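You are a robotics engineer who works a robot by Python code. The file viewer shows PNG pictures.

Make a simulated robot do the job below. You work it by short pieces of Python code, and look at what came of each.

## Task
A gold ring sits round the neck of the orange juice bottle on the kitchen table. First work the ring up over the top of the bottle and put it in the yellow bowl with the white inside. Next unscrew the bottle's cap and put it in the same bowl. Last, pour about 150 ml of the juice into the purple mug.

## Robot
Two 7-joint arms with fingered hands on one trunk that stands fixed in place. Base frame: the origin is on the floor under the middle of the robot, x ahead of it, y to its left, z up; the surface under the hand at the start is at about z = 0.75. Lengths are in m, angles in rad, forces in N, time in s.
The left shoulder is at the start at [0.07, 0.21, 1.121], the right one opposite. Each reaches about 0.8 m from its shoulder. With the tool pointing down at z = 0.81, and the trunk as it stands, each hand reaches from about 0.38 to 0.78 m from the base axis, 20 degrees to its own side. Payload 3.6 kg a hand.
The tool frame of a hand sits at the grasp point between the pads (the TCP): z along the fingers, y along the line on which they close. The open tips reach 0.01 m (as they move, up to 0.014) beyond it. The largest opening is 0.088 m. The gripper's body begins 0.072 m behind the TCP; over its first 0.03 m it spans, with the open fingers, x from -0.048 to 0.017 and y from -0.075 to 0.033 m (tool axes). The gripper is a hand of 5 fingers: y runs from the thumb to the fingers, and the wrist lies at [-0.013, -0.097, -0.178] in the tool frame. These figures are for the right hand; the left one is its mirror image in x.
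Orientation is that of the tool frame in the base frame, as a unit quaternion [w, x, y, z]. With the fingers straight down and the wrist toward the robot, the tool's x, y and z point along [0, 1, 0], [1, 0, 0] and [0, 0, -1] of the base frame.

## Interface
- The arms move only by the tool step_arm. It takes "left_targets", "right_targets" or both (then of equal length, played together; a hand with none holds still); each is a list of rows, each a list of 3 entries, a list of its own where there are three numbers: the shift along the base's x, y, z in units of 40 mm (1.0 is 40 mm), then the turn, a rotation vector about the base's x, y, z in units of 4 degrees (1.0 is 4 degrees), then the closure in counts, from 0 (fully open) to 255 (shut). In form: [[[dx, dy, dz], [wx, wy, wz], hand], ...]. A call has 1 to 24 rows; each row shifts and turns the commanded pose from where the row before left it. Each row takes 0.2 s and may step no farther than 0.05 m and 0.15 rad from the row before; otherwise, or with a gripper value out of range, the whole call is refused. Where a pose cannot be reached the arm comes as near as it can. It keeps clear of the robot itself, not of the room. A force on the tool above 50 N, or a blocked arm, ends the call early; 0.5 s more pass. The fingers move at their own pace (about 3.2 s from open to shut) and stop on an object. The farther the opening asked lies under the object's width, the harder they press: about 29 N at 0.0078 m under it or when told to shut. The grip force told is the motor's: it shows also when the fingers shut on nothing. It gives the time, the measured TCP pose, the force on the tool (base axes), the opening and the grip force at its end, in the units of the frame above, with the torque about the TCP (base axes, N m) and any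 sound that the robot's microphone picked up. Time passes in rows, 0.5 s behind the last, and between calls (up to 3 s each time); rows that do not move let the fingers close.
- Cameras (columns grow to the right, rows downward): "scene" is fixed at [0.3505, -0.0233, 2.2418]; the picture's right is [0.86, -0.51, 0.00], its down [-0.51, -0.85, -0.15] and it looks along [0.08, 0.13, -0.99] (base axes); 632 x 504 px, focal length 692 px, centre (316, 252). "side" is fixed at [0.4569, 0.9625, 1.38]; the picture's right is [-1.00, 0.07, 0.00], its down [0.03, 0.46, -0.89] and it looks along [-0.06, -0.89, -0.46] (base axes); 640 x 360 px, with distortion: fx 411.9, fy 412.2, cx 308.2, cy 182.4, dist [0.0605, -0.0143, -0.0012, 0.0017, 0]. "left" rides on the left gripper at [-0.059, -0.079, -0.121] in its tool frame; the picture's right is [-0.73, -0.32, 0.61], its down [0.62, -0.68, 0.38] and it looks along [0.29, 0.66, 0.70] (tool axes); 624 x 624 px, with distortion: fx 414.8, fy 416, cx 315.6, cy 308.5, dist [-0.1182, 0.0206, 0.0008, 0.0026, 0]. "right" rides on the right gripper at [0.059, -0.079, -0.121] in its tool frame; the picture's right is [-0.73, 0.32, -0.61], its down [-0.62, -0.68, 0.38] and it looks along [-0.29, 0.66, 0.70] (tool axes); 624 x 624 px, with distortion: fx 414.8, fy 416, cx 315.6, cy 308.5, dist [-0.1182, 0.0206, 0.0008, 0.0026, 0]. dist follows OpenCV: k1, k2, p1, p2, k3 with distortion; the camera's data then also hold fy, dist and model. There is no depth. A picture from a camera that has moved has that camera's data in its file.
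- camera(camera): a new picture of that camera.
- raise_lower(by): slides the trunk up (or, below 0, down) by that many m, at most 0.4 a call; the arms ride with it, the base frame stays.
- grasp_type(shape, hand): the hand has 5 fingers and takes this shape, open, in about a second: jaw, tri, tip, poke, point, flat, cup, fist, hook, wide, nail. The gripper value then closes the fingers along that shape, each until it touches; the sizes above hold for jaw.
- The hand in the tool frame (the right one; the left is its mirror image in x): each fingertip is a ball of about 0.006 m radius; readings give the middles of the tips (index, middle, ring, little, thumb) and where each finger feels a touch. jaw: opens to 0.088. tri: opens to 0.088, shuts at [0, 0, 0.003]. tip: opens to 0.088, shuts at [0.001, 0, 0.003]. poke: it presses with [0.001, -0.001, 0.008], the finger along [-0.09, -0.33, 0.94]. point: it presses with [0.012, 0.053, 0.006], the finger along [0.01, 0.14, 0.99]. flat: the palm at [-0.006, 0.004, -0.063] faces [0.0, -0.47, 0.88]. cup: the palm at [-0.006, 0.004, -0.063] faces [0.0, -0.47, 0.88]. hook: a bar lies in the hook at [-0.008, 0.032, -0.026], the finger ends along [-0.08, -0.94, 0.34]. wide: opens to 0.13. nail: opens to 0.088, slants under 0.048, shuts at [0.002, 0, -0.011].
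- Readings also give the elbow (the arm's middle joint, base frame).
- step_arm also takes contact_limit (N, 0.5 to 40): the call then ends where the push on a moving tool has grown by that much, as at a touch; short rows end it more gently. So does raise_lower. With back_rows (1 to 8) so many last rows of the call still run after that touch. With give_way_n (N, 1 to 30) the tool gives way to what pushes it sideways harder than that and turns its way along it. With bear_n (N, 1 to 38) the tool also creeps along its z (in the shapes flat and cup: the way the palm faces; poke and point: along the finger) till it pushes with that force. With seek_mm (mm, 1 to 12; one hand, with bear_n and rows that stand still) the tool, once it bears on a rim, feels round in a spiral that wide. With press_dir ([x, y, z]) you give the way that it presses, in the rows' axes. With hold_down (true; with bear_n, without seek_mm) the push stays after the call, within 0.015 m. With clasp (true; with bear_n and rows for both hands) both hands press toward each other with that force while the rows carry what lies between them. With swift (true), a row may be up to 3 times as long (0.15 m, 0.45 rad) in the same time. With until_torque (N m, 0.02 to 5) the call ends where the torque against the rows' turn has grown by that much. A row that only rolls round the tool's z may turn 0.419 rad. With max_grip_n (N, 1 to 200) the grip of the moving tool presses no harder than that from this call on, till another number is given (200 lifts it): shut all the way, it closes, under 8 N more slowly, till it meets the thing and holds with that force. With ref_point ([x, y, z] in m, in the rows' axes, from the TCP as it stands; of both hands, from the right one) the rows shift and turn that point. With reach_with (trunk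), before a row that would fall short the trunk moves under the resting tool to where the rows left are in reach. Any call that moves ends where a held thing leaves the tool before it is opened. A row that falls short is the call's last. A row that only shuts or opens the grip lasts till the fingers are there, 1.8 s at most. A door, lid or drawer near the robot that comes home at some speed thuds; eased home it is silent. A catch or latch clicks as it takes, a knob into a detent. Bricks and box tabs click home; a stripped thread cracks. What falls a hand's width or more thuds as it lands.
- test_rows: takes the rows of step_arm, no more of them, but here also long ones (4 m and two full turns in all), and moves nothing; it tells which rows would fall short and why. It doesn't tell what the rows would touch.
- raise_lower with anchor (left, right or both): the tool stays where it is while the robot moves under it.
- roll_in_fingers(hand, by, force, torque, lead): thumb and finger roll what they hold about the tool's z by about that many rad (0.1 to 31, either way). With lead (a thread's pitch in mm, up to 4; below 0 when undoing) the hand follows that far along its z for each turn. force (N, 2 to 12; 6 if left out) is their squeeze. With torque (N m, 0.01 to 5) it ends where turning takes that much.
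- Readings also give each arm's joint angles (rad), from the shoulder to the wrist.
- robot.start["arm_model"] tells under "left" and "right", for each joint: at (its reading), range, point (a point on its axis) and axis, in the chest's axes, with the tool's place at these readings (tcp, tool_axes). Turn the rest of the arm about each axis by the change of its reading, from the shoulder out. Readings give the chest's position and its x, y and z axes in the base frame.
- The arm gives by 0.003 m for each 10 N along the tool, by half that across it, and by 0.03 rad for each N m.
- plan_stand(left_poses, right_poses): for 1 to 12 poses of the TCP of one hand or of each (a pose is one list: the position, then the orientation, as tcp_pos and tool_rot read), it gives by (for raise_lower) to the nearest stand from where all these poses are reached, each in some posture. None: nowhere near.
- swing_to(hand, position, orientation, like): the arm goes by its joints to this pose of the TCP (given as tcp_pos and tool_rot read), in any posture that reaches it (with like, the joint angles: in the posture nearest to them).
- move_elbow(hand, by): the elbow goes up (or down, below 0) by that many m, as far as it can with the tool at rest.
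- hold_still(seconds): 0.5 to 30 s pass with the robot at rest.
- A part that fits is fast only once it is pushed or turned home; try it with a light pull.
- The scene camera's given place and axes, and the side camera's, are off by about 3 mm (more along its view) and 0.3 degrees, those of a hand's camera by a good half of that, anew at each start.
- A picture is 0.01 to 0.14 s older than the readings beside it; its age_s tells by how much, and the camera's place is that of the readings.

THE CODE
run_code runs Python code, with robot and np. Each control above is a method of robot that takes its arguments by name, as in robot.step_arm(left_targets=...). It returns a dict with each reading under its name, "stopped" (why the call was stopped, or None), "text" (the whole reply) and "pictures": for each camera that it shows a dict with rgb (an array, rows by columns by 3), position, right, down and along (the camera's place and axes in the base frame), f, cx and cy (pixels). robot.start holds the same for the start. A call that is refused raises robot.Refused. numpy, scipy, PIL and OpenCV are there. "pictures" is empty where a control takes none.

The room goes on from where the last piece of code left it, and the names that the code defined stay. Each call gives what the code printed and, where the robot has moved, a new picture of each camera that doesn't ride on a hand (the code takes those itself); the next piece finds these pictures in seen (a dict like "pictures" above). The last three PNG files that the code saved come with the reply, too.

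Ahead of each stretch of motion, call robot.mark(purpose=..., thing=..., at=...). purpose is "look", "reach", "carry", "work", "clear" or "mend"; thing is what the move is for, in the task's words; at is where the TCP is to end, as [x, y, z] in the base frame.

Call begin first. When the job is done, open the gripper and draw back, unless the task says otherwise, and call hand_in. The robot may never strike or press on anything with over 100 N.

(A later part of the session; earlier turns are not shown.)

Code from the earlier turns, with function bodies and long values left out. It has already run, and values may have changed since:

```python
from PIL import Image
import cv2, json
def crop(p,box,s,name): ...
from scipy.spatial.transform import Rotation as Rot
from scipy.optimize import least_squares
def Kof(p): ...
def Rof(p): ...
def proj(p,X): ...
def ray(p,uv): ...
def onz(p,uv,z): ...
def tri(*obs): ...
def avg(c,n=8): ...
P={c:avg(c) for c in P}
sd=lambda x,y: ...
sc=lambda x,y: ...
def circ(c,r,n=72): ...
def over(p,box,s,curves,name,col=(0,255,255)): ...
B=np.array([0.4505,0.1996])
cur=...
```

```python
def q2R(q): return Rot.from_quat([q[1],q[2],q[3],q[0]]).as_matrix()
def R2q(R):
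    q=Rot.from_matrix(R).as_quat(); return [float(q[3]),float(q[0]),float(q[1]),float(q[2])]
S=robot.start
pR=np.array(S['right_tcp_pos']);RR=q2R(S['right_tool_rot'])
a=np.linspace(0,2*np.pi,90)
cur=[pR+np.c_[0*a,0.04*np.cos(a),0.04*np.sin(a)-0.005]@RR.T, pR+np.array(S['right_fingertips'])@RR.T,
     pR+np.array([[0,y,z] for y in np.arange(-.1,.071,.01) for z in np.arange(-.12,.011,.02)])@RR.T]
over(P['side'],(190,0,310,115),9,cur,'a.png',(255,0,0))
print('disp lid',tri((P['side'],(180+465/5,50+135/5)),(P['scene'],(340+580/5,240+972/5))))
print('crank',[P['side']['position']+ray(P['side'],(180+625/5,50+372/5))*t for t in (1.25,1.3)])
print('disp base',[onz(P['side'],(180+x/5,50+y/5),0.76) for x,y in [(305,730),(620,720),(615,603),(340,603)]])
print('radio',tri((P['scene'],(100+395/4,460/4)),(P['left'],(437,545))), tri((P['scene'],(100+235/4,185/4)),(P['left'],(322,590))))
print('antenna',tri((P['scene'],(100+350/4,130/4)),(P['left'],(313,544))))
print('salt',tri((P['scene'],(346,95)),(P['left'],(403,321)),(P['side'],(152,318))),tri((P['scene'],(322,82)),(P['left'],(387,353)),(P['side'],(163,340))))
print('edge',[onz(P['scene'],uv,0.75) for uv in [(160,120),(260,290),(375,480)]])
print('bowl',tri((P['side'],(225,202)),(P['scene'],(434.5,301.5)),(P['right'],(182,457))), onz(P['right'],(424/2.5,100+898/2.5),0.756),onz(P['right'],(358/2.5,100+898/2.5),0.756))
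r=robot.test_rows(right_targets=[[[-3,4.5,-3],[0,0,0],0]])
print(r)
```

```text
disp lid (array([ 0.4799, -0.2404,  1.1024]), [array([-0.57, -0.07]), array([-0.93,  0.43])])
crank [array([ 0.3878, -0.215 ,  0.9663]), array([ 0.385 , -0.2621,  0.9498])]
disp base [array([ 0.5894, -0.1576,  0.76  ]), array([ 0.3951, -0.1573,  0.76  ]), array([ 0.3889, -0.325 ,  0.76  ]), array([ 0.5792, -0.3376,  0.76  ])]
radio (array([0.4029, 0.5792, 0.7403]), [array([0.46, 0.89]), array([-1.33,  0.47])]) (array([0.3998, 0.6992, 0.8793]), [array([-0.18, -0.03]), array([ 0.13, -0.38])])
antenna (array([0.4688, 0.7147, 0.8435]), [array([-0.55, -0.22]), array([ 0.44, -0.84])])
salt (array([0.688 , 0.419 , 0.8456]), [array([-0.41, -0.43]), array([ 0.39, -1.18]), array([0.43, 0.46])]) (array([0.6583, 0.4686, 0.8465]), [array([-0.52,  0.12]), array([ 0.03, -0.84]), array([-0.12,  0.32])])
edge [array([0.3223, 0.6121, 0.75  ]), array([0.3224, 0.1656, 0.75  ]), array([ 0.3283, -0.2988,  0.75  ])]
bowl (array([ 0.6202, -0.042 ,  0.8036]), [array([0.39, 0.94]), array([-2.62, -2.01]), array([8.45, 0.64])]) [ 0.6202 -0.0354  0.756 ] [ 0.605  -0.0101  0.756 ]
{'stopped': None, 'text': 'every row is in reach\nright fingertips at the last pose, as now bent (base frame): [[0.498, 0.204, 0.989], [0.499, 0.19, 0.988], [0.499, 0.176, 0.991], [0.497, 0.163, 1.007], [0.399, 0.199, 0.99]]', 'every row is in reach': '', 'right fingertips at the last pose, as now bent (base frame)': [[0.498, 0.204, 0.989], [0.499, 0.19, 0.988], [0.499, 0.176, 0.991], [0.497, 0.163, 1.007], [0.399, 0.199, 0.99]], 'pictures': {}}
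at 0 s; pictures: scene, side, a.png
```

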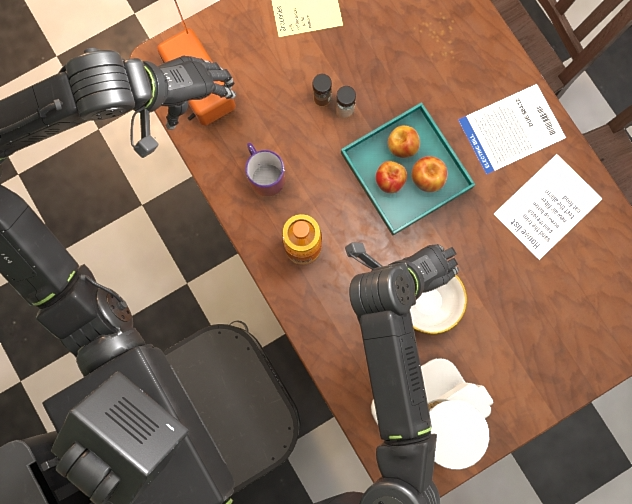

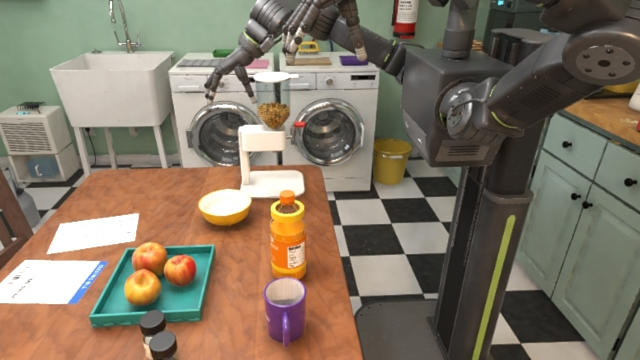

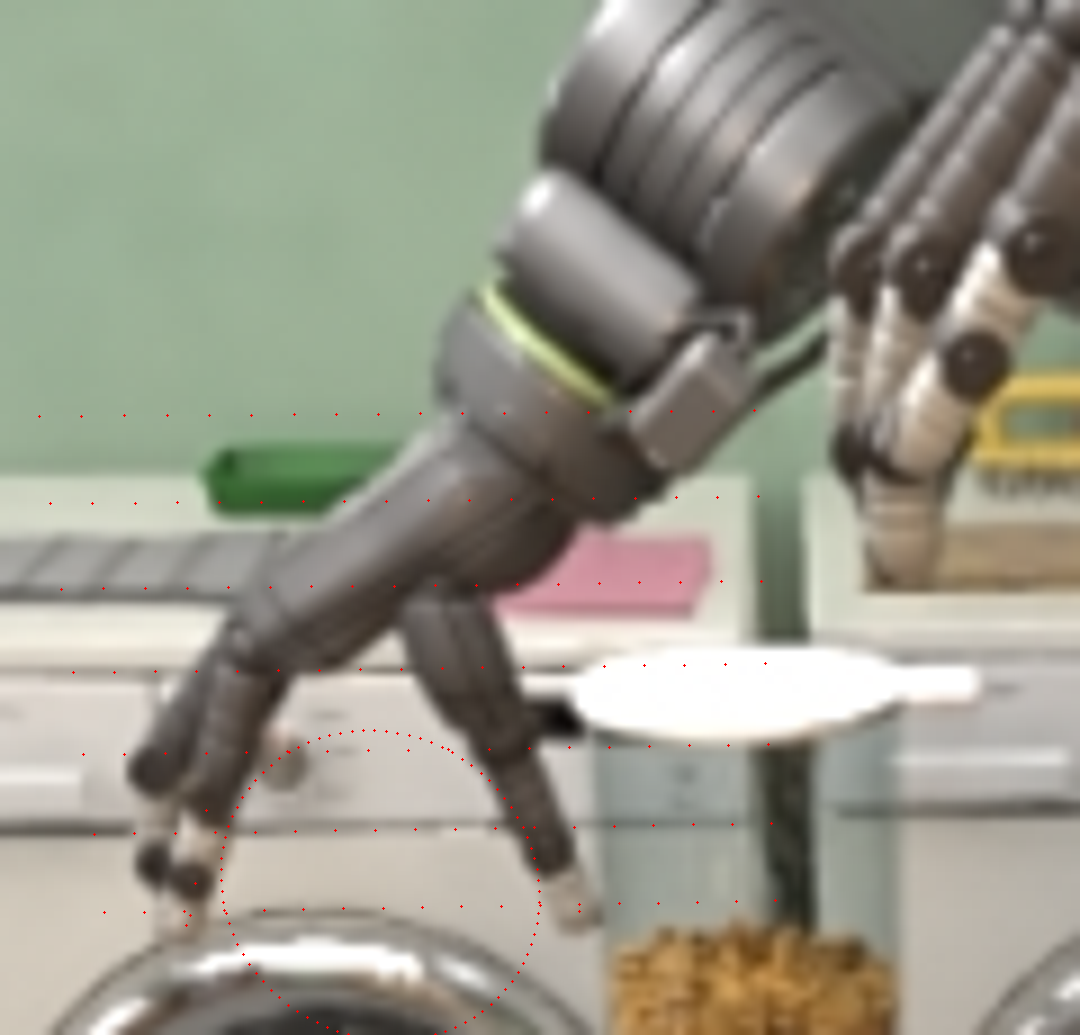

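```python
AM=robot.start['arm_model']
CH=np.array(S['chest position']); CA=np.array(S['chest axes']).T
def rv(v): return cv2.Rodrigues(np.array(v,float))[0]
def fk(h,q,dz=0):
    m=AM[h];R=np.eye(3);t=np.zeros(3);pts=[]
    for i in range(7):
        p=np.array(m['point'][i]);ax=np.array(m['axis'][i]);ax=ax/np.linalg.norm(ax)
        pts.append(R@p+t)
        Ri=rv(ax*(q[i]-m['at'][i])); t=t+R@(p-Ri@p); R=R@Ri
    tcp=R@np.array(m['tcp'])+t; Rt=R@np.array(m['tool_axes']).T
    o=CH+[0,0,dz]
    return CA@tcp+o,CA@Rt,np.array(pts)@CA.T+o
for h in ['left','right']:
    p,R,pts=fk(h,S[h+'_joint angles']);print(p,S[h+'_tcp_pos'],pts[3],S[h+'_elbow'])
def ik(h,p,R,q0,dz=0,w=0.003):
    rg=np.array(AM[h]['range']);q0=np.clip(np.array(q0,float),rg[:,0]+1e-3,rg[:,1]-1e-3)
    def f(q):
        a,b,_=fk(h,q,dz); return np.r_[a-p,0.3*cv2.Rodrigues(b@R.T)[0].ravel(),w*(q-q0)]
    s=least_squares(f,q0,bounds=(rg[:,0],rg[:,1]),max_nfev=60)
    return s.x,np.linalg.norm(s.fun[:6])
def Rz(d): return rv([0,0,np.radians(d)])
RD=np.array([[0,1,0],[1,0,0],[0,0,-1.]]).T
def down(yaw): return Rz(yaw)@RD
def sideR(h,az):
    z=np.array([np.cos(np.radians(az)),np.sin(np.radians(az)),0]); x=np.array([0,0,1. if h=='right' else -1.])
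    return np.array([x,np.cross(z,x),z]).T
def dispclear(pts):
    L=np.vstack([np.linspace(pts[1],pts[3],15),np.linspace(pts[3],pts[5],15)])
    dr=np.maximum(np.hypot(L[:,0]-0.48,L[:,1]+0.24)-0.055,0);dzz=np.maximum(L[:,2]-1.105,0)
    return np.hypot(dr,dzz).min()-0.05
rng=np.random.default_rng(0)
def family(h,p,R,dz=0,n=12):
    rg=np.array(AM[h]['range']);out=[]
    for i in range(n):
        q0=S[h+'_joint angles'] if i==0 else rng.uniform(rg[:,0],rg[:,1])
        q,e=ik(h,np.array(p),R,q0,dz,w=0.001)
        if e<0.002:
            pts=fk(h,q,dz)[2];out.append((pts[3][2],i,q,pts))
    for z,i,q,pts in sorted(out,key=lambda o:o[0]): print('  ',i,q.round(2),'elbow',pts[3].round(3),'disp %.3f'%dispclear(pts))
for yaw in (0,30,60):
    print('ring yaw',yaw);family('right',[0.45,0.2,0.92],down(yaw),n=8)
    print('bowl yaw',yaw);family('right',[0.62,-0.037,0.775],down(yaw),n=8)
for az in (-60,-45,-30):
    print('left side',az);family('left',[0.46,0.19,0.83],sideR('left',az),n=10)
```

```text
[0.3891 0.375  1.2767] [0.3927, 0.3769, 1.2749] [0.0473 0.4542 1.3079] [0.0462, 0.452, 1.3093]
[0.5674 0.0185 1.1116] [0.5697, 0.0204, 1.1104] [ 0.3429 -0.2554  1.2564] [0.3426, -0.2534, 1.2535]
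ring yaw 0
   7 [ 1.76 -0.29 -1.82  1.43 -1.99  1.41 -1.33] elbow [ 0.352 -0.097  1.169] disp 0.101
   0 [ 1.79 -0.29 -1.85  1.43 -1.96  1.38 -1.32] elbow [ 0.35  -0.094  1.177] disp 0.108
   1 [ 2.06 -0.4  -2.09  1.44  1.48 -1.1   1.89] elbow [ 0.316 -0.067  1.238] disp 0.176
bowl yaw 0
   4 [ 0.92  0.25 -1.09  1.31  0.38 -1.25  0.95] elbow [ 0.32  -0.26   0.948] disp -0.004
   3 [ 1.16  0.31 -1.49  1.31  0.61 -1.13  1.19] elbow [ 0.347 -0.278  1.004] disp -0.022
   7 [ 1.19  0.32 -1.53  1.31  0.63 -1.11  1.21] elbow [ 0.35  -0.278  1.011] disp -0.024
   1 [ 1.42  0.28 -1.9   1.31 -2.32  0.96 -1.73] elbow [ 0.367 -0.27   1.066] disp -0.030
   2 [ 1.43  0.28 -1.92  1.31 -2.31  0.95 -1.72] elbow [ 0.368 -0.269  1.069] disp -0.030
   0 [ 1.45  0.27 -1.96  1.31 -2.29  0.93 -1.7 ] elbow [ 0.369 -0.267  1.075] disp -0.029
ring yaw 30
   0 [ 1.76 -0.13 -1.82  1.57 -2.04  1.09 -1.76] elbow [ 0.366 -0.143  1.17 ] disp 0.064
   6 [ 1.84 -0.15 -1.9   1.57 -1.97  1.01 -1.72] elbow [ 0.36  -0.136  1.193] disp 0.086
   5 [ 2.14 -0.3  -2.18  1.57  1.41 -0.68  1.55] elbow [ 0.319 -0.096  1.261] disp 0.173
bowl yaw 30
   2 [ 0.6  -0.16 -0.15  1.28  0.15 -1.28 -0.32] elbow [ 0.263 -0.156  0.888] disp 0.023
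   6 [ 0.63 -0.04 -0.33  1.28 -2.86  1.25  2.96] elbow [ 0.272 -0.188  0.89 ] disp 0.011
   7 [ 0.63 -0.04 -0.33  1.28 -2.86  1.25  2.96] elbow [ 0.272 -0.188  0.89 ] disp 0.011
   0 [ 1.45  0.36 -1.94  1.28 -2.02  0.59 -2.41] elbow [ 0.363 -0.293  1.074] disp -0.050
   4 [ 1.75  0.12 -2.57  1.28 -1.84  0.2  -2.04] elbow [ 0.376 -0.23   1.153] disp -0.032
ring yaw 60
   3 [ 1.07 -0.11 -1.1   1.54  0.79 -1.4   0.32] elbow [ 0.341 -0.152  0.987] disp 0.060
   0 [ 1.67 -0.02 -1.75  1.54 -1.86  0.85 -2.47] elbow [ 0.375 -0.177  1.145] disp 0.029
   7 [ 1.7  -0.02 -1.79  1.54  1.31 -0.81  0.69] elbow [ 0.374 -0.175  1.155] disp 0.036
   2 [ 2.31 -0.4  -2.46  1.54 -0.27  0.12  3.  ] elbow [ 0.288 -0.074  1.29 ] disp 0.198
bowl yaw 60
   2 [ 1.18  0.36 -1.42  1.06  1.53 -0.8  -0.48] elbow [ 0.347 -0.29   1.012] disp -0.050
left side -60
   9 [-0.1  -0.4   0.65  1.95  1.3  -1.13  0.06] elbow [0.064 0.107 0.831] disp 0.428
   4 [-0.35  0.5  -0.09  1.95  2.32 -0.16 -0.32] elbow [0.004 0.356 0.858] disp 0.464
   7 [-0.33  0.63 -0.19  1.95 -2.86 -0.11 -1.34] elbow [0.015 0.387 0.875] disp 0.464
   6 [-0.33  0.63 -0.19  1.95 -2.86 -0.11 -1.34] elbow [0.015 0.387 0.875] disp 0.464
   5 [-0.33  0.66 -0.21  1.95 -2.67 -0.12 -1.52] elbow [0.018 0.392 0.878] disp 0.464
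   0 [-0.2   0.9  -0.49  1.95  1.35  0.35  0.9 ] elbow [0.054 0.441 0.918] disp 0.464
   8 [ 0.73  1.16 -1.7   1.95  1.73  0.9   0.87] elbow [0.165 0.481 1.009] disp 0.464
   1 [ 0.78  1.16 -1.76  1.95  1.74  0.92  0.88] elbow [0.17  0.48  1.012] disp 0.464
   3 [ 1.21  1.06 -2.31  1.95  1.85  1.14  0.94] elbow [0.22  0.468 1.044] disp 0.464
left side -45
   3 [-0.29 -0.4   0.43  2.04  1.32 -0.69  0.04] elbow [0.013 0.101 0.839] disp 0.424
   2 [-0.41  0.27 -0.06  2.04  2.44  0.04 -0.65] elbow [-0.023  0.291  0.839] disp 0.427
   7 [-0.41  0.32 -0.09  2.04 -1.18 -0.08  3.  ] elbow [-0.02   0.305  0.842] disp 0.427
   0 [-0.4   0.4  -0.15  2.04  1.81  0.16  0.07] elbow [-0.015  0.326  0.848] disp 0.427
   9 [2.94 2.31 2.57 2.04 1.81 0.63 0.35] elbow [0.049 0.425 0.901] disp 0.427
   5 [2.97 2.29 2.52 2.04 1.82 0.67 0.37] elbow [0.056 0.431 0.906] disp 0.427
   8 [ 0.53  1.08 -1.52  2.04  1.97  1.11  0.56] elbow [0.157 0.468 0.976] disp 0.427
   4 [ 0.9   1.05 -1.97  2.04  2.04  1.28  0.64] elbow [0.2   0.463 1.004] disp 0.427
   1 [ 1.13  0.98 -2.26  2.04 -1.03 -1.41 -2.42] elbow [0.234 0.452 1.024] disp 0.427
left side -30
   8 [-0.44 -0.18  0.06  2.06 -2.86  0.04 -1.98] elbow [-0.032  0.158  0.835] disp 0.384
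   1 [-0.44 -0.18  0.07  2.06  0.43 -0.04  1.  ] elbow [-0.032  0.156  0.835] disp 0.384
   2 [-0.44 -0.2   0.08  2.06  0.78 -0.06  0.64] elbow [-0.031  0.15   0.836] disp 0.384
   5 [-0.43 -0.23  0.1   2.06  1.04 -0.08  0.37] elbow [-0.03   0.142  0.838] disp 0.384
   0 [-0.35  0.43 -0.36  2.06  1.82  0.62  0.  ] elbow [-0.001  0.328  0.846] disp 0.384
   4 [-0.33  0.47 -0.4   2.06  1.83  0.67  0.02] elbow [0.005 0.34  0.849] disp 0.384
   3 [-0.23  0.63 -0.56  2.06  1.88  0.85  0.1 ] elbow [0.034 0.378 0.865] disp 0.384
   7 [-0.16  0.71 -0.68  2.06 -1.23 -0.95 -3.  ] elbow [0.054 0.397 0.877] disp 0.384
   6 [ 0.25  0.92 -1.21  2.06 -1.1  -1.28 -2.85] elbow [0.131 0.437 0.922] disp 0.384
   9 [ 0.49  0.95 -1.49  2.06 -1.04 -1.41 -2.77] elbow [0.166 0.443 0.944] disp 0.384
at 0 s; pictures: none, as the robot has not moved
```

```python
for dz in (0.10,0.14):
  for yaw in (-20,0):
    print('dz',dz,'bowl yaw',yaw);family('right',[0.62,-0.037,0.775],down(yaw),dz,n=7)
  for yaw in (0,20):
    print('dz',dz,'ring yaw',yaw);family('right',[0.45,0.2,0.92],down(yaw),dz,n=6)
    print('dz',dz,'ring up yaw',yaw);family('right',[0.45,0.2,1.0],down(yaw),dz,n=6)
  print('left side');family('left',[0.46,0.19,0.83],sideR('left',-40),dz,n=10)
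print(robot.plan_stand(right_poses=[[0.62,-0.037,0.775]+R2q(down(0)),[0.45,0.2,0.92]+R2q(down(10))])['text'])
```

```text
dz 0.1 bowl yaw -20
   2 [ 0.61 -0.2  -0.41  0.91 -0.43 -1.11  0.92] elbow [ 0.261 -0.138  0.991] disp 0.080
   4 [ 0.65 -0.12 -0.59  0.91  2.86  1.14 -2.12] elbow [ 0.272 -0.157  0.995] disp 0.069
   6 [ 0.56 -0.4   0.02  0.91 -0.75 -0.99  0.71] elbow [ 0.245 -0.091  0.998] disp 0.100
   1 [ 0.56 -0.4   0.02  0.91 -0.75 -0.99  0.71] elbow [ 0.245 -0.091  0.998] disp 0.100
   0 [ 1.24  0.04 -2.03  0.91 -2.34  0.96 -1.4 ] elbow [ 0.357 -0.197  1.11 ] disp 0.015
dz 0.1 bowl yaw 0
   5 [ 0.73  0.1  -0.92  1.02  0.15 -1.    0.84] elbow [ 0.289 -0.217  1.004] disp 0.025
   1 [ 1.11  0.19 -1.73  1.02  0.6  -0.84  1.32] elbow [ 0.343 -0.241  1.082] disp -0.006
   0 [ 1.24  0.15 -2.    1.02 -2.41  0.76 -1.67] elbow [ 0.357 -0.231  1.111] disp -0.008
   3 [ 1.27  0.14 -2.05  1.02 -2.38  0.74 -1.64] elbow [ 0.359 -0.228  1.117] disp -0.008
   6 [ 1.41  0.04 -2.38  1.02 -2.22  0.6  -1.45] elbow [ 0.369 -0.202  1.15 ] disp -0.000
   2 [ 1.47 -0.04 -2.57  1.02 -2.13  0.52 -1.34] elbow [ 0.371 -0.183  1.165] disp 0.010
dz 0.1 ring yaw 0
   0 [ 1.55 -0.33 -1.96  1.35 -2.17  1.33 -1.26] elbow [ 0.351 -0.085  1.204] disp 0.127
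dz 0.1 ring up yaw 0
   4 [ 1.71 -0.29 -1.83  1.43  1.1  -1.41  1.82] elbow [ 0.354 -0.096  1.252] disp 0.151
   0 [ 1.73 -0.3  -1.86  1.43 -2.02  1.39 -1.31] elbow [ 0.352 -0.094  1.259] disp 0.158
dz 0.1 ring yaw 20
   4 [ 1.13 -0.15 -1.53  1.46  0.52 -1.41  1.27] elbow [ 0.341 -0.137  1.095] disp 0.068
   1 [ 1.13 -0.15 -1.53  1.46  0.52 -1.41  1.27] elbow [ 0.341 -0.137  1.095] disp 0.068
   3 [ 1.13 -0.15 -1.53  1.46  0.52 -1.41  1.27] elbow [ 0.341 -0.137  1.096] disp 0.068
   5 [ 1.13 -0.15 -1.53  1.46  0.52 -1.41  1.27] elbow [ 0.341 -0.137  1.096] disp 0.068
   0 [ 1.54 -0.21 -1.94  1.46 -2.26  1.14 -1.53] elbow [ 0.363 -0.119  1.201] disp 0.098
dz 0.1 ring up yaw 20
   0 [ 1.71 -0.18 -1.84  1.54 -2.1   1.2  -1.59] elbow [ 0.365 -0.127  1.255] disp 0.134
   4 [ 1.95 -0.28 -2.06  1.54 -1.89  0.96 -1.46] elbow [ 0.342 -0.102  1.316] disp 0.203
   1 [ 2.06 -0.33 -2.15  1.54  1.35 -0.84  1.72] elbow [ 0.326 -0.087  1.339] disp 0.230
   2 [ 2.16 -0.4  -2.24  1.54 -1.69  0.72 -1.39] elbow [ 0.308 -0.069  1.357] disp 0.253
left side
   3 [-0.36 -0.01  0.07  1.66  2.72 -0.3  -1.15] elbow [-0.01   0.21   0.924] disp 0.413
   8 [-0.33 -0.2   0.26  1.66 -1.    0.43  2.42] elbow [-0.     0.157  0.926] disp 0.413
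   1 [-0.34  0.27 -0.2   1.66  0.72  0.35  1.07] elbow [-0.003  0.285  0.931] disp 0.413
   6 [-0.33  0.32 -0.26  1.66  0.88  0.39  0.95] elbow [0.002 0.3   0.934] disp 0.413
   7 [-0.24 -0.4   0.5   1.66  1.79 -0.65 -0.55] elbow [0.026 0.103 0.936] disp 0.413
   0 [-0.24  0.52 -0.51  1.66  1.28  0.59  0.72] elbow [0.031 0.351 0.95 ] disp 0.413
   2 [2.97 2.54 2.51 1.66 1.4  0.69 0.68] elbow [0.047 0.37  0.959] disp 0.413
   5 [-0.09  0.68 -0.78  1.66  1.51  0.8   0.66] elbow [0.067 0.388 0.969] disp 0.413
dz 0.14 bowl yaw -20
   4 [ 0.62 -0.4   0.12  0.68 -0.88 -0.83  0.83] elbow [ 0.259 -0.094  1.048] disp 0.098
   6 [ 0.74 -0.1  -0.84  0.68 -0.13 -1.    1.2 ] elbow [ 0.289 -0.159  1.051] disp 0.064
   1 [ 0.78 -0.07 -0.98  0.68 -0.02 -1.    1.26] elbow [ 0.295 -0.166  1.056] disp 0.058
   2 [ 0.92 -0.01 -1.41  0.68 -2.83  0.98 -1.69] elbow [ 0.316 -0.178  1.079] disp 0.045
   0 [ 1.14 -0.05 -2.05  0.68 -2.34  0.86 -1.44] elbow [ 0.341 -0.17   1.121] disp 0.038
dz 0.14 bowl yaw 0
   2 [ 0.57 -0.19 -0.28  0.82  2.86  0.82 -2.68] elbow [ 0.256 -0.144  1.024] disp 0.060
   0 [ 1.15  0.08 -2.02  0.82 -2.41  0.66 -1.69] elbow [ 0.346 -0.207  1.124] disp 0.009
   1 [ 1.27 -0.01 -2.37  0.82 -2.22  0.55 -1.51] elbow [ 0.356 -0.187  1.15 ] disp 0.014
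dz 0.14 ring yaw 0
   1 [ 1.29 -0.29 -1.83  1.28  0.7  -1.41  1.77] elbow [ 0.342 -0.095  1.174] disp 0.111
   0 [ 1.45 -0.35 -2.02  1.28 -2.24  1.29 -1.25] elbow [ 0.345 -0.08   1.216] disp 0.140
   2 [ 1.55 -0.4  -2.13  1.28  1.03 -1.2   1.96] elbow [ 0.342 -0.068  1.241] disp 0.164
dz 0.14 ring up yaw 0
   1 [ 1.58 -0.29 -1.85  1.4   0.98 -1.41  1.83] elbow [ 0.355 -0.095  1.257] disp 0.154
   0 [ 1.64 -0.31 -1.91  1.4  -2.09  1.36 -1.28] elbow [ 0.353 -0.09   1.272] disp 0.169
   5 [ 1.72 -0.34 -1.98  1.4  -2.01  1.29 -1.24] elbow [ 0.349 -0.083  1.291] disp 0.189
dz 0.14 ring yaw 20
   1 [ 0.89 -0.17 -1.39  1.39 -2.86  1.4  -2.03] elbow [ 0.305 -0.131  1.079] disp 0.101
   4 [ 0.89 -0.17 -1.39  1.39 -2.86  1.4  -2.03] elbow [ 0.305 -0.131  1.079] disp 0.101
   0 [ 1.45 -0.23 -1.99  1.39 -2.34  1.1  -1.52] elbow [ 0.358 -0.114  1.213] disp 0.112
dz 0.14 ring up yaw 20
   1 [ 1.31 -0.14 -1.59  1.51  0.69 -1.41  1.35] elbow [ 0.359 -0.138  1.185] disp 0.080
   0 [ 1.63 -0.2  -1.89  1.51 -2.18  1.17 -1.56] elbow [ 0.365 -0.123  1.268] disp 0.146
left side
   7 [-0.28  0.25 -0.23  1.46 -2.59 -0.46 -1.91] elbow [0.014 0.279 0.966] disp 0.413
   5 [-0.27  0.3  -0.3   1.46 -2.44 -0.5  -2.01] elbow [0.019 0.292 0.969] disp 0.413
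   0 [-0.15  0.51 -0.62  1.46  1.18  0.7   0.88] elbow [0.051 0.345 0.985] disp 0.413
   6 [-0.1   0.56 -0.72  1.46 -1.86 -0.76 -2.3 ] elbow [0.063 0.358 0.991] disp 0.413
   8 [-0.06  0.61 -0.82  1.46 -1.78 -0.82 -2.32] elbow [0.075 0.367 0.996] disp 0.413
   2 [ 0.12  0.7  -1.12  1.46  1.57  1.    0.8 ] elbow [0.112 0.388 1.013] disp 0.413
   9 [ 0.26  0.74 -1.35  1.46 -1.45 -1.12 -2.33] elbow [0.14  0.396 1.026] disp 0.413
   1 [ 0.48  0.75 -1.68  1.46 -1.28 -1.28 -2.3 ] elbow [0.179 0.398 1.043] disp 0.413
   3 [ 0.56  0.74 -1.8   1.46 -1.22 -1.34 -2.28] elbow [0.194 0.396 1.049] disp 0.413
by: -0.1
at 0 s; pictures: scene, side
```

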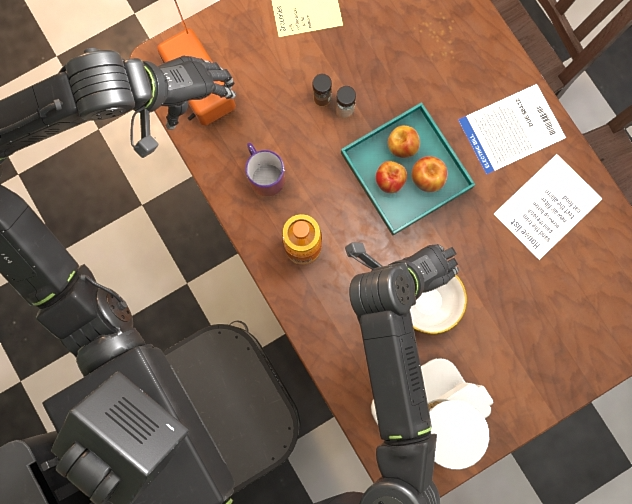

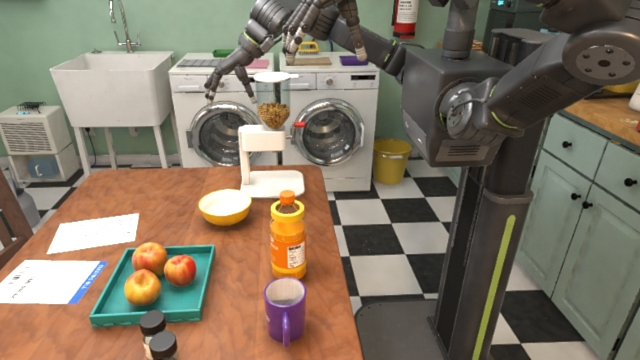

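```python
DZ=0.14
RL=sideR('left',-35)
pre=np.array([0.345,0.245,0.86])
qL,e=ik('left',pre,RL,[-0.4,0.5,-0.5,1.7,1.3,0.6,0.8],DZ);print(qL,e,fk('left',qL,DZ)[2][[3,5]])
q0=np.array(S['left_joint angles'])
for s in np.linspace(0,1,11):
    p,R,pts=fk('left',q0+(qL-q0)*s,DZ);print(round(s,1),p.round(3),'fing',(p+R@[0.02,0.08,0]).round(3),'thumb',(p+R@[0,-0.078,0]).round(3),'el',pts[3].round(3))
for yaw in (-30,-40):
    print('bowl yaw',yaw);family('right',[0.62,-0.037,0.775],down(yaw),DZ,n=5)
    print('bowl up yaw',yaw);family('right',[0.62,-0.037,0.85],down(yaw),DZ,n=5)
    print('bowl up2 yaw',yaw);family('right',[0.59,0.01,0.92],down(yaw+10),DZ,n=5)
```

```text
[-0.5815  0.6463 -0.4447  1.7683  1.167   0.8366  0.8705] 1.6464491263089982e-05 [[-0.0471  0.3848  1.0358]
 [ 0.1437  0.2677  0.8474]]
0.0 [0.389 0.375 1.417] fing [0.469 0.395 1.417] thumb [0.311 0.375 1.417] el [0.047 0.454 1.448]
0.1 [0.449 0.4   1.359] fing [0.528 0.425 1.362] thumb [0.372 0.396 1.352] el [0.071 0.481 1.408]
0.2 [0.496 0.419 1.29 ] fing [0.573 0.449 1.295] thumb [0.42  0.408 1.279] el [0.089 0.501 1.362]
0.3 [0.528 0.429 1.214] fing [0.602 0.465 1.218] thumb [0.453 0.412 1.2  ] el [0.098 0.513 1.312]
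0.4 [0.542 0.429 1.134] fing [0.614 0.47  1.138] thumb [0.47  0.405 1.119] el [0.099 0.517 1.26 ]
0.5 [0.54  0.418 1.058] fing [0.608 0.465 1.059] thumb [0.47  0.387 1.042] el [0.091 0.513 1.209]
0.6 [0.522 0.397 0.988] fing [0.586 0.448 0.987] thumb [0.456 0.358 0.974] el [0.074 0.501 1.161]
0.7 [0.49  0.366 0.931] fing [0.551 0.421 0.926] thumb [0.428 0.32  0.918] el [0.051 0.482 1.118]
0.8 [0.448 0.328 0.889] fing [0.504 0.387 0.88 ] thumb [0.39  0.276 0.88 ] el [0.021 0.456 1.082]
0.9 [0.398 0.287 0.865] fing [0.45  0.349 0.851] thumb [0.347 0.228 0.86 ] el [-0.012  0.423  1.054]
1.0 [0.345 0.245 0.86 ] fing [0.391 0.311 0.84 ] thumb [0.3   0.181 0.86 ] el [-0.047  0.385  1.036]
bowl yaw -30
   0 [ 1.11 -0.14 -2.08  0.53 -2.24  0.92 -1.38] elbow [ 0.333 -0.142  1.116] disp 0.061
   3 [ 1.21 -0.23 -2.57  0.53 -1.79  0.8  -1.31] elbow [ 0.337 -0.125  1.134] disp 0.070
bowl up yaw -30
   3 [ 0.96  0.06 -1.28  0.96 -2.86  1.33 -1.62] elbow [ 0.327 -0.2    1.092] disp 0.031
   4 [ 1.27  0.05 -1.93  0.96  0.81 -1.16  1.82] elbow [ 0.361 -0.198  1.161] disp 0.019
   0 [ 1.32  0.03 -2.02  0.96 -2.25  1.12 -1.29] elbow [ 0.364 -0.193  1.171] disp 0.023
bowl up2 yaw -30
   4 [ 0.52 -0.4  -0.29  1.27  2.52  1.4  -2.43] elbow [ 0.233 -0.083  1.033] disp 0.138
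   2 [ 1.22  0.13 -1.59  1.27  0.59 -1.41  1.63] elbow [ 0.358 -0.222  1.153] disp 0.022
   0 [ 1.47  0.07 -1.99  1.27 -2.24  1.23 -1.31] elbow [ 0.375 -0.207  1.219] disp 0.055
   1 [ 1.52  0.05 -2.06  1.27  0.96 -1.18  1.87] elbow [ 0.376 -0.2    1.232] disp 0.064
bowl yaw -40
bowl up yaw -40
   3 [ 1.12  0.   -1.59  0.84  0.57 -1.34  1.78] elbow [ 0.345 -0.182  1.126] disp 0.032
   4 [ 1.18 -0.   -1.74  0.84  0.7  -1.3   1.84] elbow [ 0.351 -0.18   1.14 ] disp 0.031
   0 [ 1.28 -0.03 -1.98  0.84 -2.23  1.22 -1.22] elbow [ 0.359 -0.173  1.163] disp 0.035
bowl up2 yaw -40
   0 [ 1.47  0.01 -1.99  1.19 -2.17  1.31 -1.2 ] elbow [ 0.374 -0.188  1.218] disp 0.065
   1 [ 1.52 -0.01 -2.08  1.19 -2.09  1.26 -1.16] elbow [ 0.375 -0.181  1.232] disp 0.074
   4 [ 1.65 -0.11 -2.33  1.19  1.26 -1.1   2.06] elbow [ 0.373 -0.155  1.266] disp 0.102
at 0 s; pictures: none, as the robot has not moved
```

```python
from scipy.interpolate import PchipInterpolator
from scipy.spatial.transform import Slerp
ST=dict(S)
def upd(r,show=('left','right')):
    ST.update({k:v for k,v in r.items() if k!='pictures'})
    for l in r['text'].split('\n'):
        if l.startswith('chest axes'): continue
        if any(l.startswith(h) for h in ('left','right') if h not in show): continue
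        print(l)
    print('stopped:',r['stopped'],list(r['pictures'])); return r
def pose(h): return np.array(ST[h+'_tcp_pos'],float),q2R(ST[h+'_tool_rot'])
def prof(n,ramp=0.3):
    t=(np.arange(n)+.5)/n; v=np.minimum(1,np.minimum(t,1-t)/ramp); return np.cumsum(v)/v.sum()
def path(start,wps,n,ramp=0.3):
    W=[start]+[(np.array(p,float),R) for p,R in wps]
    d=[0]
    for a,b in zip(W,W[1:]): d.append(d[-1]+max(np.linalg.norm(b[0]-a[0]),0.3*Rot.from_matrix(b[1]@a[1].T).magnitude(),1e-5))
    d=np.array(d)/d[-1]; s=np.clip(prof(n,ramp),0,1)
    return list(zip(PchipInterpolator(d,[w[0] for w in W])(s),Slerp(d,Rot.from_matrix([w[1] for w in W]))(s).as_matrix()))
def torows(start,poses,g):
    g=np.broadcast_to(g,len(poses));rows=[];p0,R0=start
    for (p,R),gi in zip(poses,g):
        rows.append([((p-p0)/0.04).tolist(),(Rot.from_matrix(R@R0.T).as_rotvec()/np.radians(4)).tolist(),float(gi)]);p0,R0=p,R
    return rows
def rows(h,wps,n,g,ramp=0.3,start=None):
    st=start or pose(h); return torows(st,path(st,wps,n,ramp),g)
pre=np.array([0.385,0.265,0.98])
qL,e=ik('left',pre,RL,[-0.4,0.5,-0.5,1.9,1.3,0.6,0.8],DZ);print(qL,e,fk('left',qL,DZ)[2][[3,5]])
for s in (0.7,0.8,0.9,1):
    p,R,pts=fk('left',q0+(qL-q0)*s,DZ);print(round(s,1),p.round(3),'fing',(p+R@[0.02,0.08,0]).round(3),'thumb',(p+R@[0,-0.078,0]).round(3),'el',pts[3].round(3))
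```

```text
[-0.7241  0.7105 -0.1262  2.1952  1.5916  0.5809  0.4758] 7.855972668331653e-05 [[-0.0644  0.4074  1.0661]
 [ 0.1837  0.2877  0.9673]]
0.7 [0.476 0.281 1.028] fing [0.548 0.32  1.025] thumb [0.405 0.251 1.012] el [0.045 0.491 1.137]
0.8 [0.45  0.268 1.004] fing [0.517 0.317 0.997] thumb [0.385 0.227 0.992] el [0.012 0.469 1.104]
0.9 [0.42  0.263 0.988] fing [0.478 0.32  0.975] thumb [0.364 0.21  0.982] el [-0.025  0.441  1.08 ]
1 [0.385 0.265 0.98 ] fing [0.431 0.331 0.96 ] thumb [0.34  0.201 0.98 ] el [-0.064  0.407  1.066]
at 0 s; pictures: none, as the robot has not moved
```

```python
pre=np.array([0.345,0.29,0.96])
qL,e=ik('left',pre,RL,[-0.5,0.5,-0.4,2.0,1.3,0.6,0.7],DZ);print(qL,e,fk('left',qL,DZ)[2][[3,5]])
for s in (0.6,0.7,0.8,0.9,1):
    p,R,pts=fk('left',q0+(qL-q0)*s,DZ);print(round(s,1),p.round(3),'fing',(p+R@[0.02,0.08,0]).round(3),'thumb',(p+R@[0,-0.078,0]).round(3),'el',pts[3].round(3))
GL=np.array([*B,0.83])-RL@np.array([0,0.006,-0.018])
robot.mark(purpose='reach',thing='orange juice bottle',at=GL.tolist())
upd(robot.raise_lower(by=DZ),())
upd(robot.swing_to(hand='left',position=pre.tolist(),orientation=R2q(RL),like=qL.tolist()),('left',))
upd(robot.grasp_type(shape='wide',hand='left'))
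def cam(c): return robot.camera(camera=c)['pictures'][c]
def bottle(B): return [circ([*B,0.9604],0.0155),circ([*B,0.944],0.0155),circ([*B,0.926],0.036),circ([*B,0.911],0.036),circ([*B,0.75],0.04),circ([*B,0.879],0.04),circ([0.461,0.3696,0.845],0.04),circ([0.461,0.3696,0.75],0.037)]
L1=avg('left',4)
over(L1,(0,0,624,624),2,bottle(B),'a.png')
```

```text
[-0.8829  0.7258 -0.0607  2.1404  1.3273  0.6353  0.7742] 3.548010875664694e-05 [[-0.0902  0.4123  1.0923]
 [ 0.1437  0.3127  0.9474]]
0.6 [0.493 0.325 1.035] fing [0.566 0.362 1.032] thumb [0.42  0.3   1.023] el [0.065 0.507 1.18 ]
0.7 [0.466 0.309 0.998] fing [0.535 0.353 0.992] thumb [0.397 0.274 0.987] el [0.033 0.493 1.144]
0.8 [0.431 0.297 0.974] fing [0.495 0.348 0.963] thumb [0.367 0.252 0.966] el [-0.005  0.472  1.116]
0.9 [0.39  0.29  0.961] fing [0.446 0.349 0.946] thumb [0.335 0.236 0.957] el [-0.047  0.445  1.099]
1 [0.345 0.29  0.96 ] fing [0.391 0.356 0.94 ] thumb [0.3   0.226 0.96 ] el [-0.09   0.412  1.092]
time: 2.4
trunk travel left (down, up): [-0.797, 0.143]
chest position: [0.003, 0.0024, 1.26]
stopped: None []
time: 5.3
left_tcp_pos: [0.3455, 0.2908, 0.959]
left_tool_rot: [0.674, 0.213, 0.675, -0.211]
left_wrist_force: [-0.9, -0.7, -0.5]
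left_torque: [-0.03, 0.0, 0.02]
left_opening: 0.0882
left_gripper_force: 0.1
left_shape: jaw
left_fingertips: [[-0.0054, 0.0487, 0.0023], [0.0092, 0.0499, 0.0029], [0.0231, 0.0501, 0.0003], [0.0359, 0.0476, -0.0159], [-0.0006, -0.0497, 0.0012]]
left_joint angles: [-0.888, 0.702, -0.044, 2.14, 1.299, 0.614, 0.789]
left_elbow: [-0.095, 0.4063, 1.0918]
trunk travel left (down, up): [-0.797, 0.143]
chest position: [0.0029, 0.0004, 1.2616]
stopped: None []
time: 6.2
left_tcp_pos: [0.3462, 0.2898, 0.9591]
left_tool_rot: [0.673, 0.213, 0.676, -0.212]
left_wrist_force: [-0.2, -0.3, -0.1]
left_torque: [-0.02, -0.03, 0.04]
left_opening: 0.1265
left_gripper_force: 0.1
left_shape: wide
left_fingertips: [[-0.0053, 0.0689, -0.0102], [0.0086, 0.0686, -0.0084], [0.0232, 0.068, -0.011], [0.0372, 0.0619, -0.0274], [-0.0002, -0.0702, -0.0123]]
left_joint angles: [-0.888, 0.7, -0.044, 2.142, 1.302, 0.613, 0.785]
left_elbow: [-0.0936, 0.4068, 1.0887]
right_tcp_pos: [0.5702, 0.0201, 1.2508]
right_tool_rot: [0.0, 0.707, 0.707, -0.002]
right_wrist_force: [0.4, -0.9, -0.1]
right_torque: [0.0, 0.02, 0.03]
right_opening: 0.0881
right_gripper_force: 0.1
right_shape: jaw
right_fingertips: [[0.0049, 0.049, 0.0021], [-0.0092, 0.0501, 0.0037], [-0.0226, 0.0503, -0.0007], [-0.0361, 0.0476, -0.0163], [0.0005, -0.0497, 0.0017]]
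right_joint angles: [2.04, 0.239, -1.674, 1.45, -1.724, 1.408, -1.909]
right_elbow: [0.3454, -0.2529, 1.3981]
trunk travel left (down, up): [-0.797, 0.143]
chest position: [0.0027, 0.0003, 1.2616]
stopped: None []
at 6 s; pictures: scene, side, a.png
```

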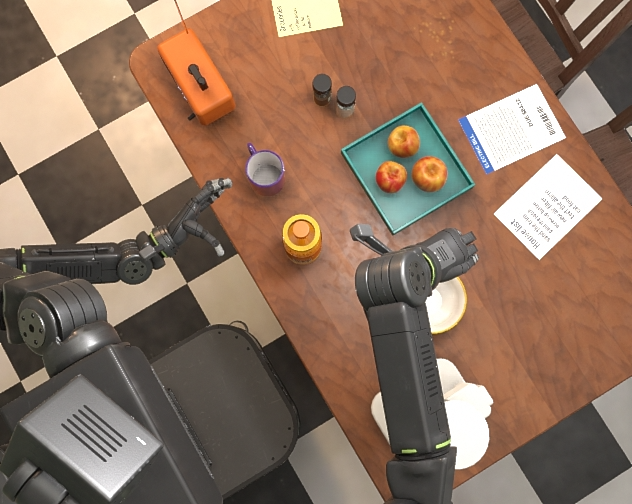

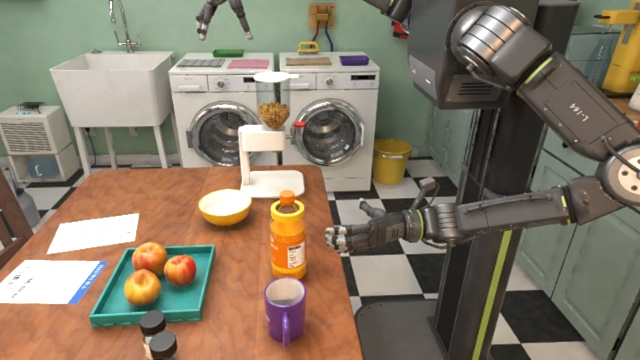

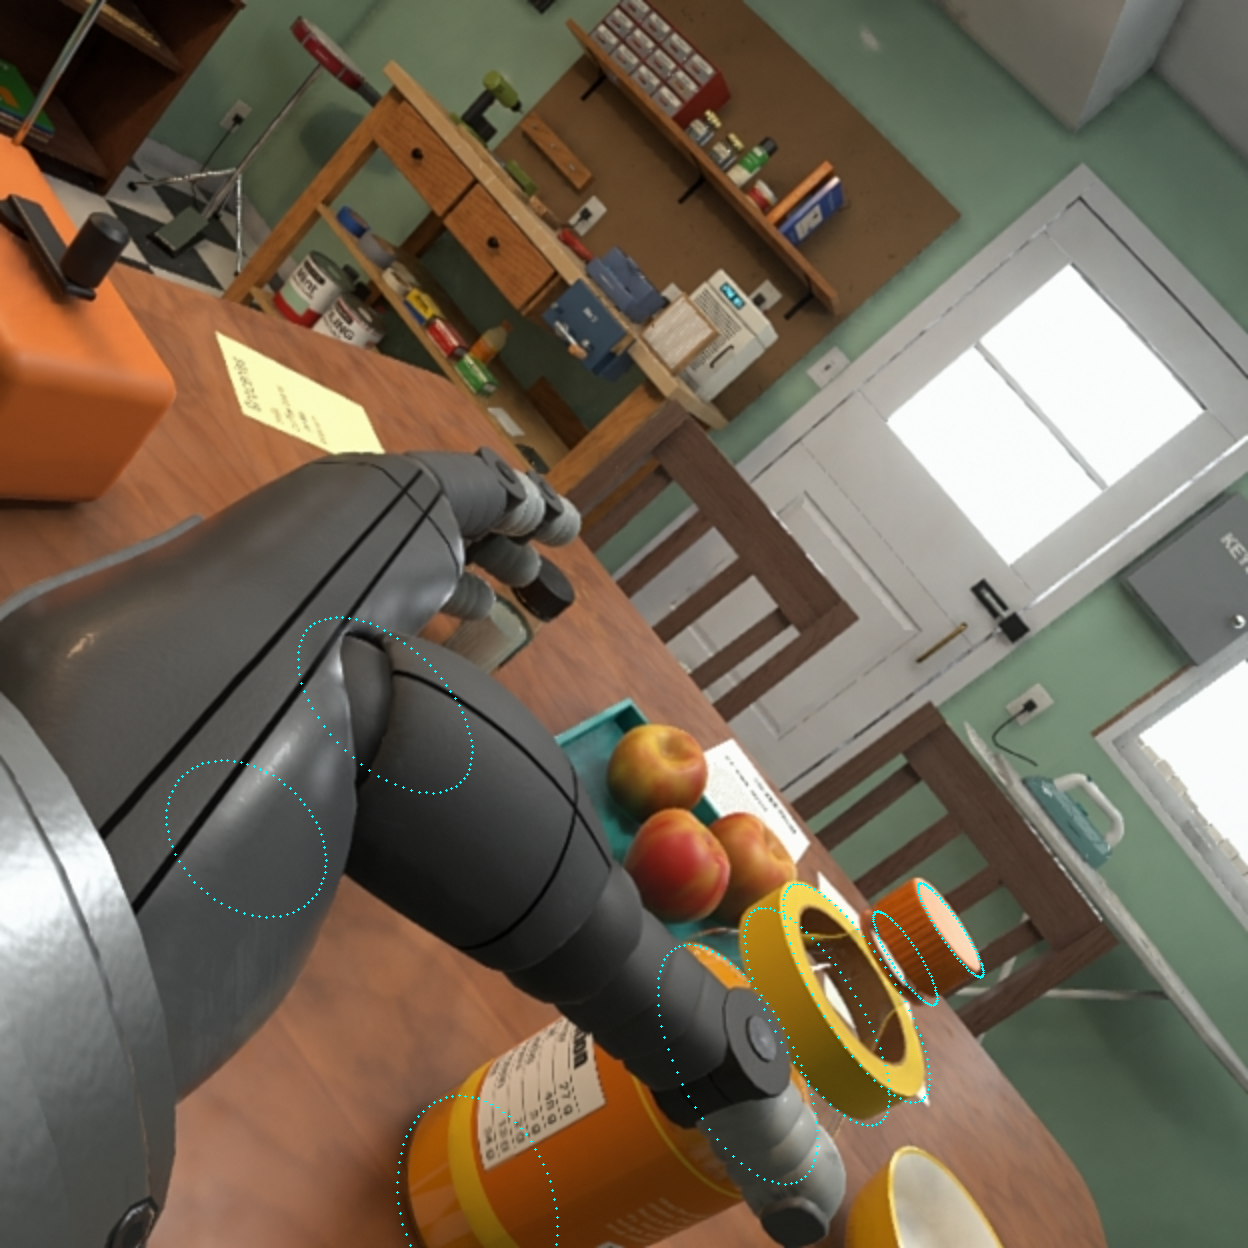

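```python
B=np.array([0.4505,0.2002])
GL=np.array([*B,0.83])-RL@np.array([0,0.005,-0.020])
RRg=down(25)
GR=np.array([*B,0.921])-RRg@np.array([-0.003,0,0])
lr=rows('left',[(GL-RL[:,2]*0.115+[-0.005,-0.008,0.03],RL),(GL-RL[:,2]*0.06,RL)],12,0)
rr=rows('right',[(GR+[0.02,-0.03,0.13],down(20)),(GR+[0,0,0.06],RRg)],12,0)
t=robot.test_rows(left_targets=lr,right_targets=rr);print(t['text'])
if 'every row is in reach' in t['text']:
    robot.mark(purpose='reach',thing='orange juice bottle and gold ring',at=GR.tolist())
    upd(robot.step_arm(left_targets=lr,right_targets=rr))
    print(robot.camera(camera='left')['text'])
    L2=avg('left',4);R2=avg('right',4)
    over(L2,(0,0,624,624),2,bottle(B),'a.png');over(R2,(0,0,624,624),2,bottle(B),'b.png')
```

```text
every row is in reach
left fingertips at the last pose, as now bent (base frame): [[0.445, 0.282, 0.836], [0.446, 0.281, 0.822], [0.444, 0.281, 0.808], [0.427, 0.285, 0.793], [0.364, 0.169, 0.831]]
right fingertips at the last pose, as now bent (base frame): [[0.491, 0.227, 0.979], [0.497, 0.215, 0.978], [0.503, 0.202, 0.981], [0.507, 0.189, 0.997], [0.403, 0.18, 0.98]]
time: 9.9
left_tcp_pos: [0.4136, 0.2186, 0.8299]
left_tool_rot: [0.676, 0.212, 0.673, -0.213]
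left_wrist_force: [0.1, -0.2, 0.4]
left_torque: [0.0, 0.0, 0.01]
left_opening: 0.13
left_gripper_force: 0.1
left_shape: wide
left_fingertips: [[-0.0042, 0.0697, -0.0119], [0.0084, 0.0709, -0.0108], [0.0228, 0.0715, -0.0142], [0.0394, 0.0648, -0.0307], [0.0009, -0.0708, -0.014]]
left_joint angles: [-0.367, 0.459, -0.431, 1.557, 1.056, 0.705, 0.913]
left_elbow: [-0.008, 0.3337, 0.9868]
right_tcp_pos: [0.447, 0.2003, 0.9837]
right_tool_rot: [-0.002, 0.537, 0.844, 0.001]
right_wrist_force: [0.4, -0.1, 0.5]
right_torque: [0.01, 0.02, -0.05]
right_opening: 0.0882
right_gripper_force: 0.2
right_shape: jaw
right_fingertips: [[0.0049, 0.049, 0.0021], [-0.0092, 0.0501, 0.0037], [-0.0226, 0.0503, -0.0007], [-0.0361, 0.0476, -0.0163], [0.0005, -0.0497, 0.0017]]
right_joint angles: [1.377, -0.124, -1.7, 1.529, -2.396, 1.279, -1.772]
right_elbow: [0.3669, -0.1462, 1.1974]
left joints allow a turn about the tool's z of: [1.047, -0.524]
right joints allow a turn about the tool's z of: [0.524, -0.873]
trunk travel left (down, up): [-0.797, 0.143]
chest position: [0.0029, 0.0006, 1.2613]
stopped: None []
taken
at 10 s; pictures: scene, side, a.png, b.png
```

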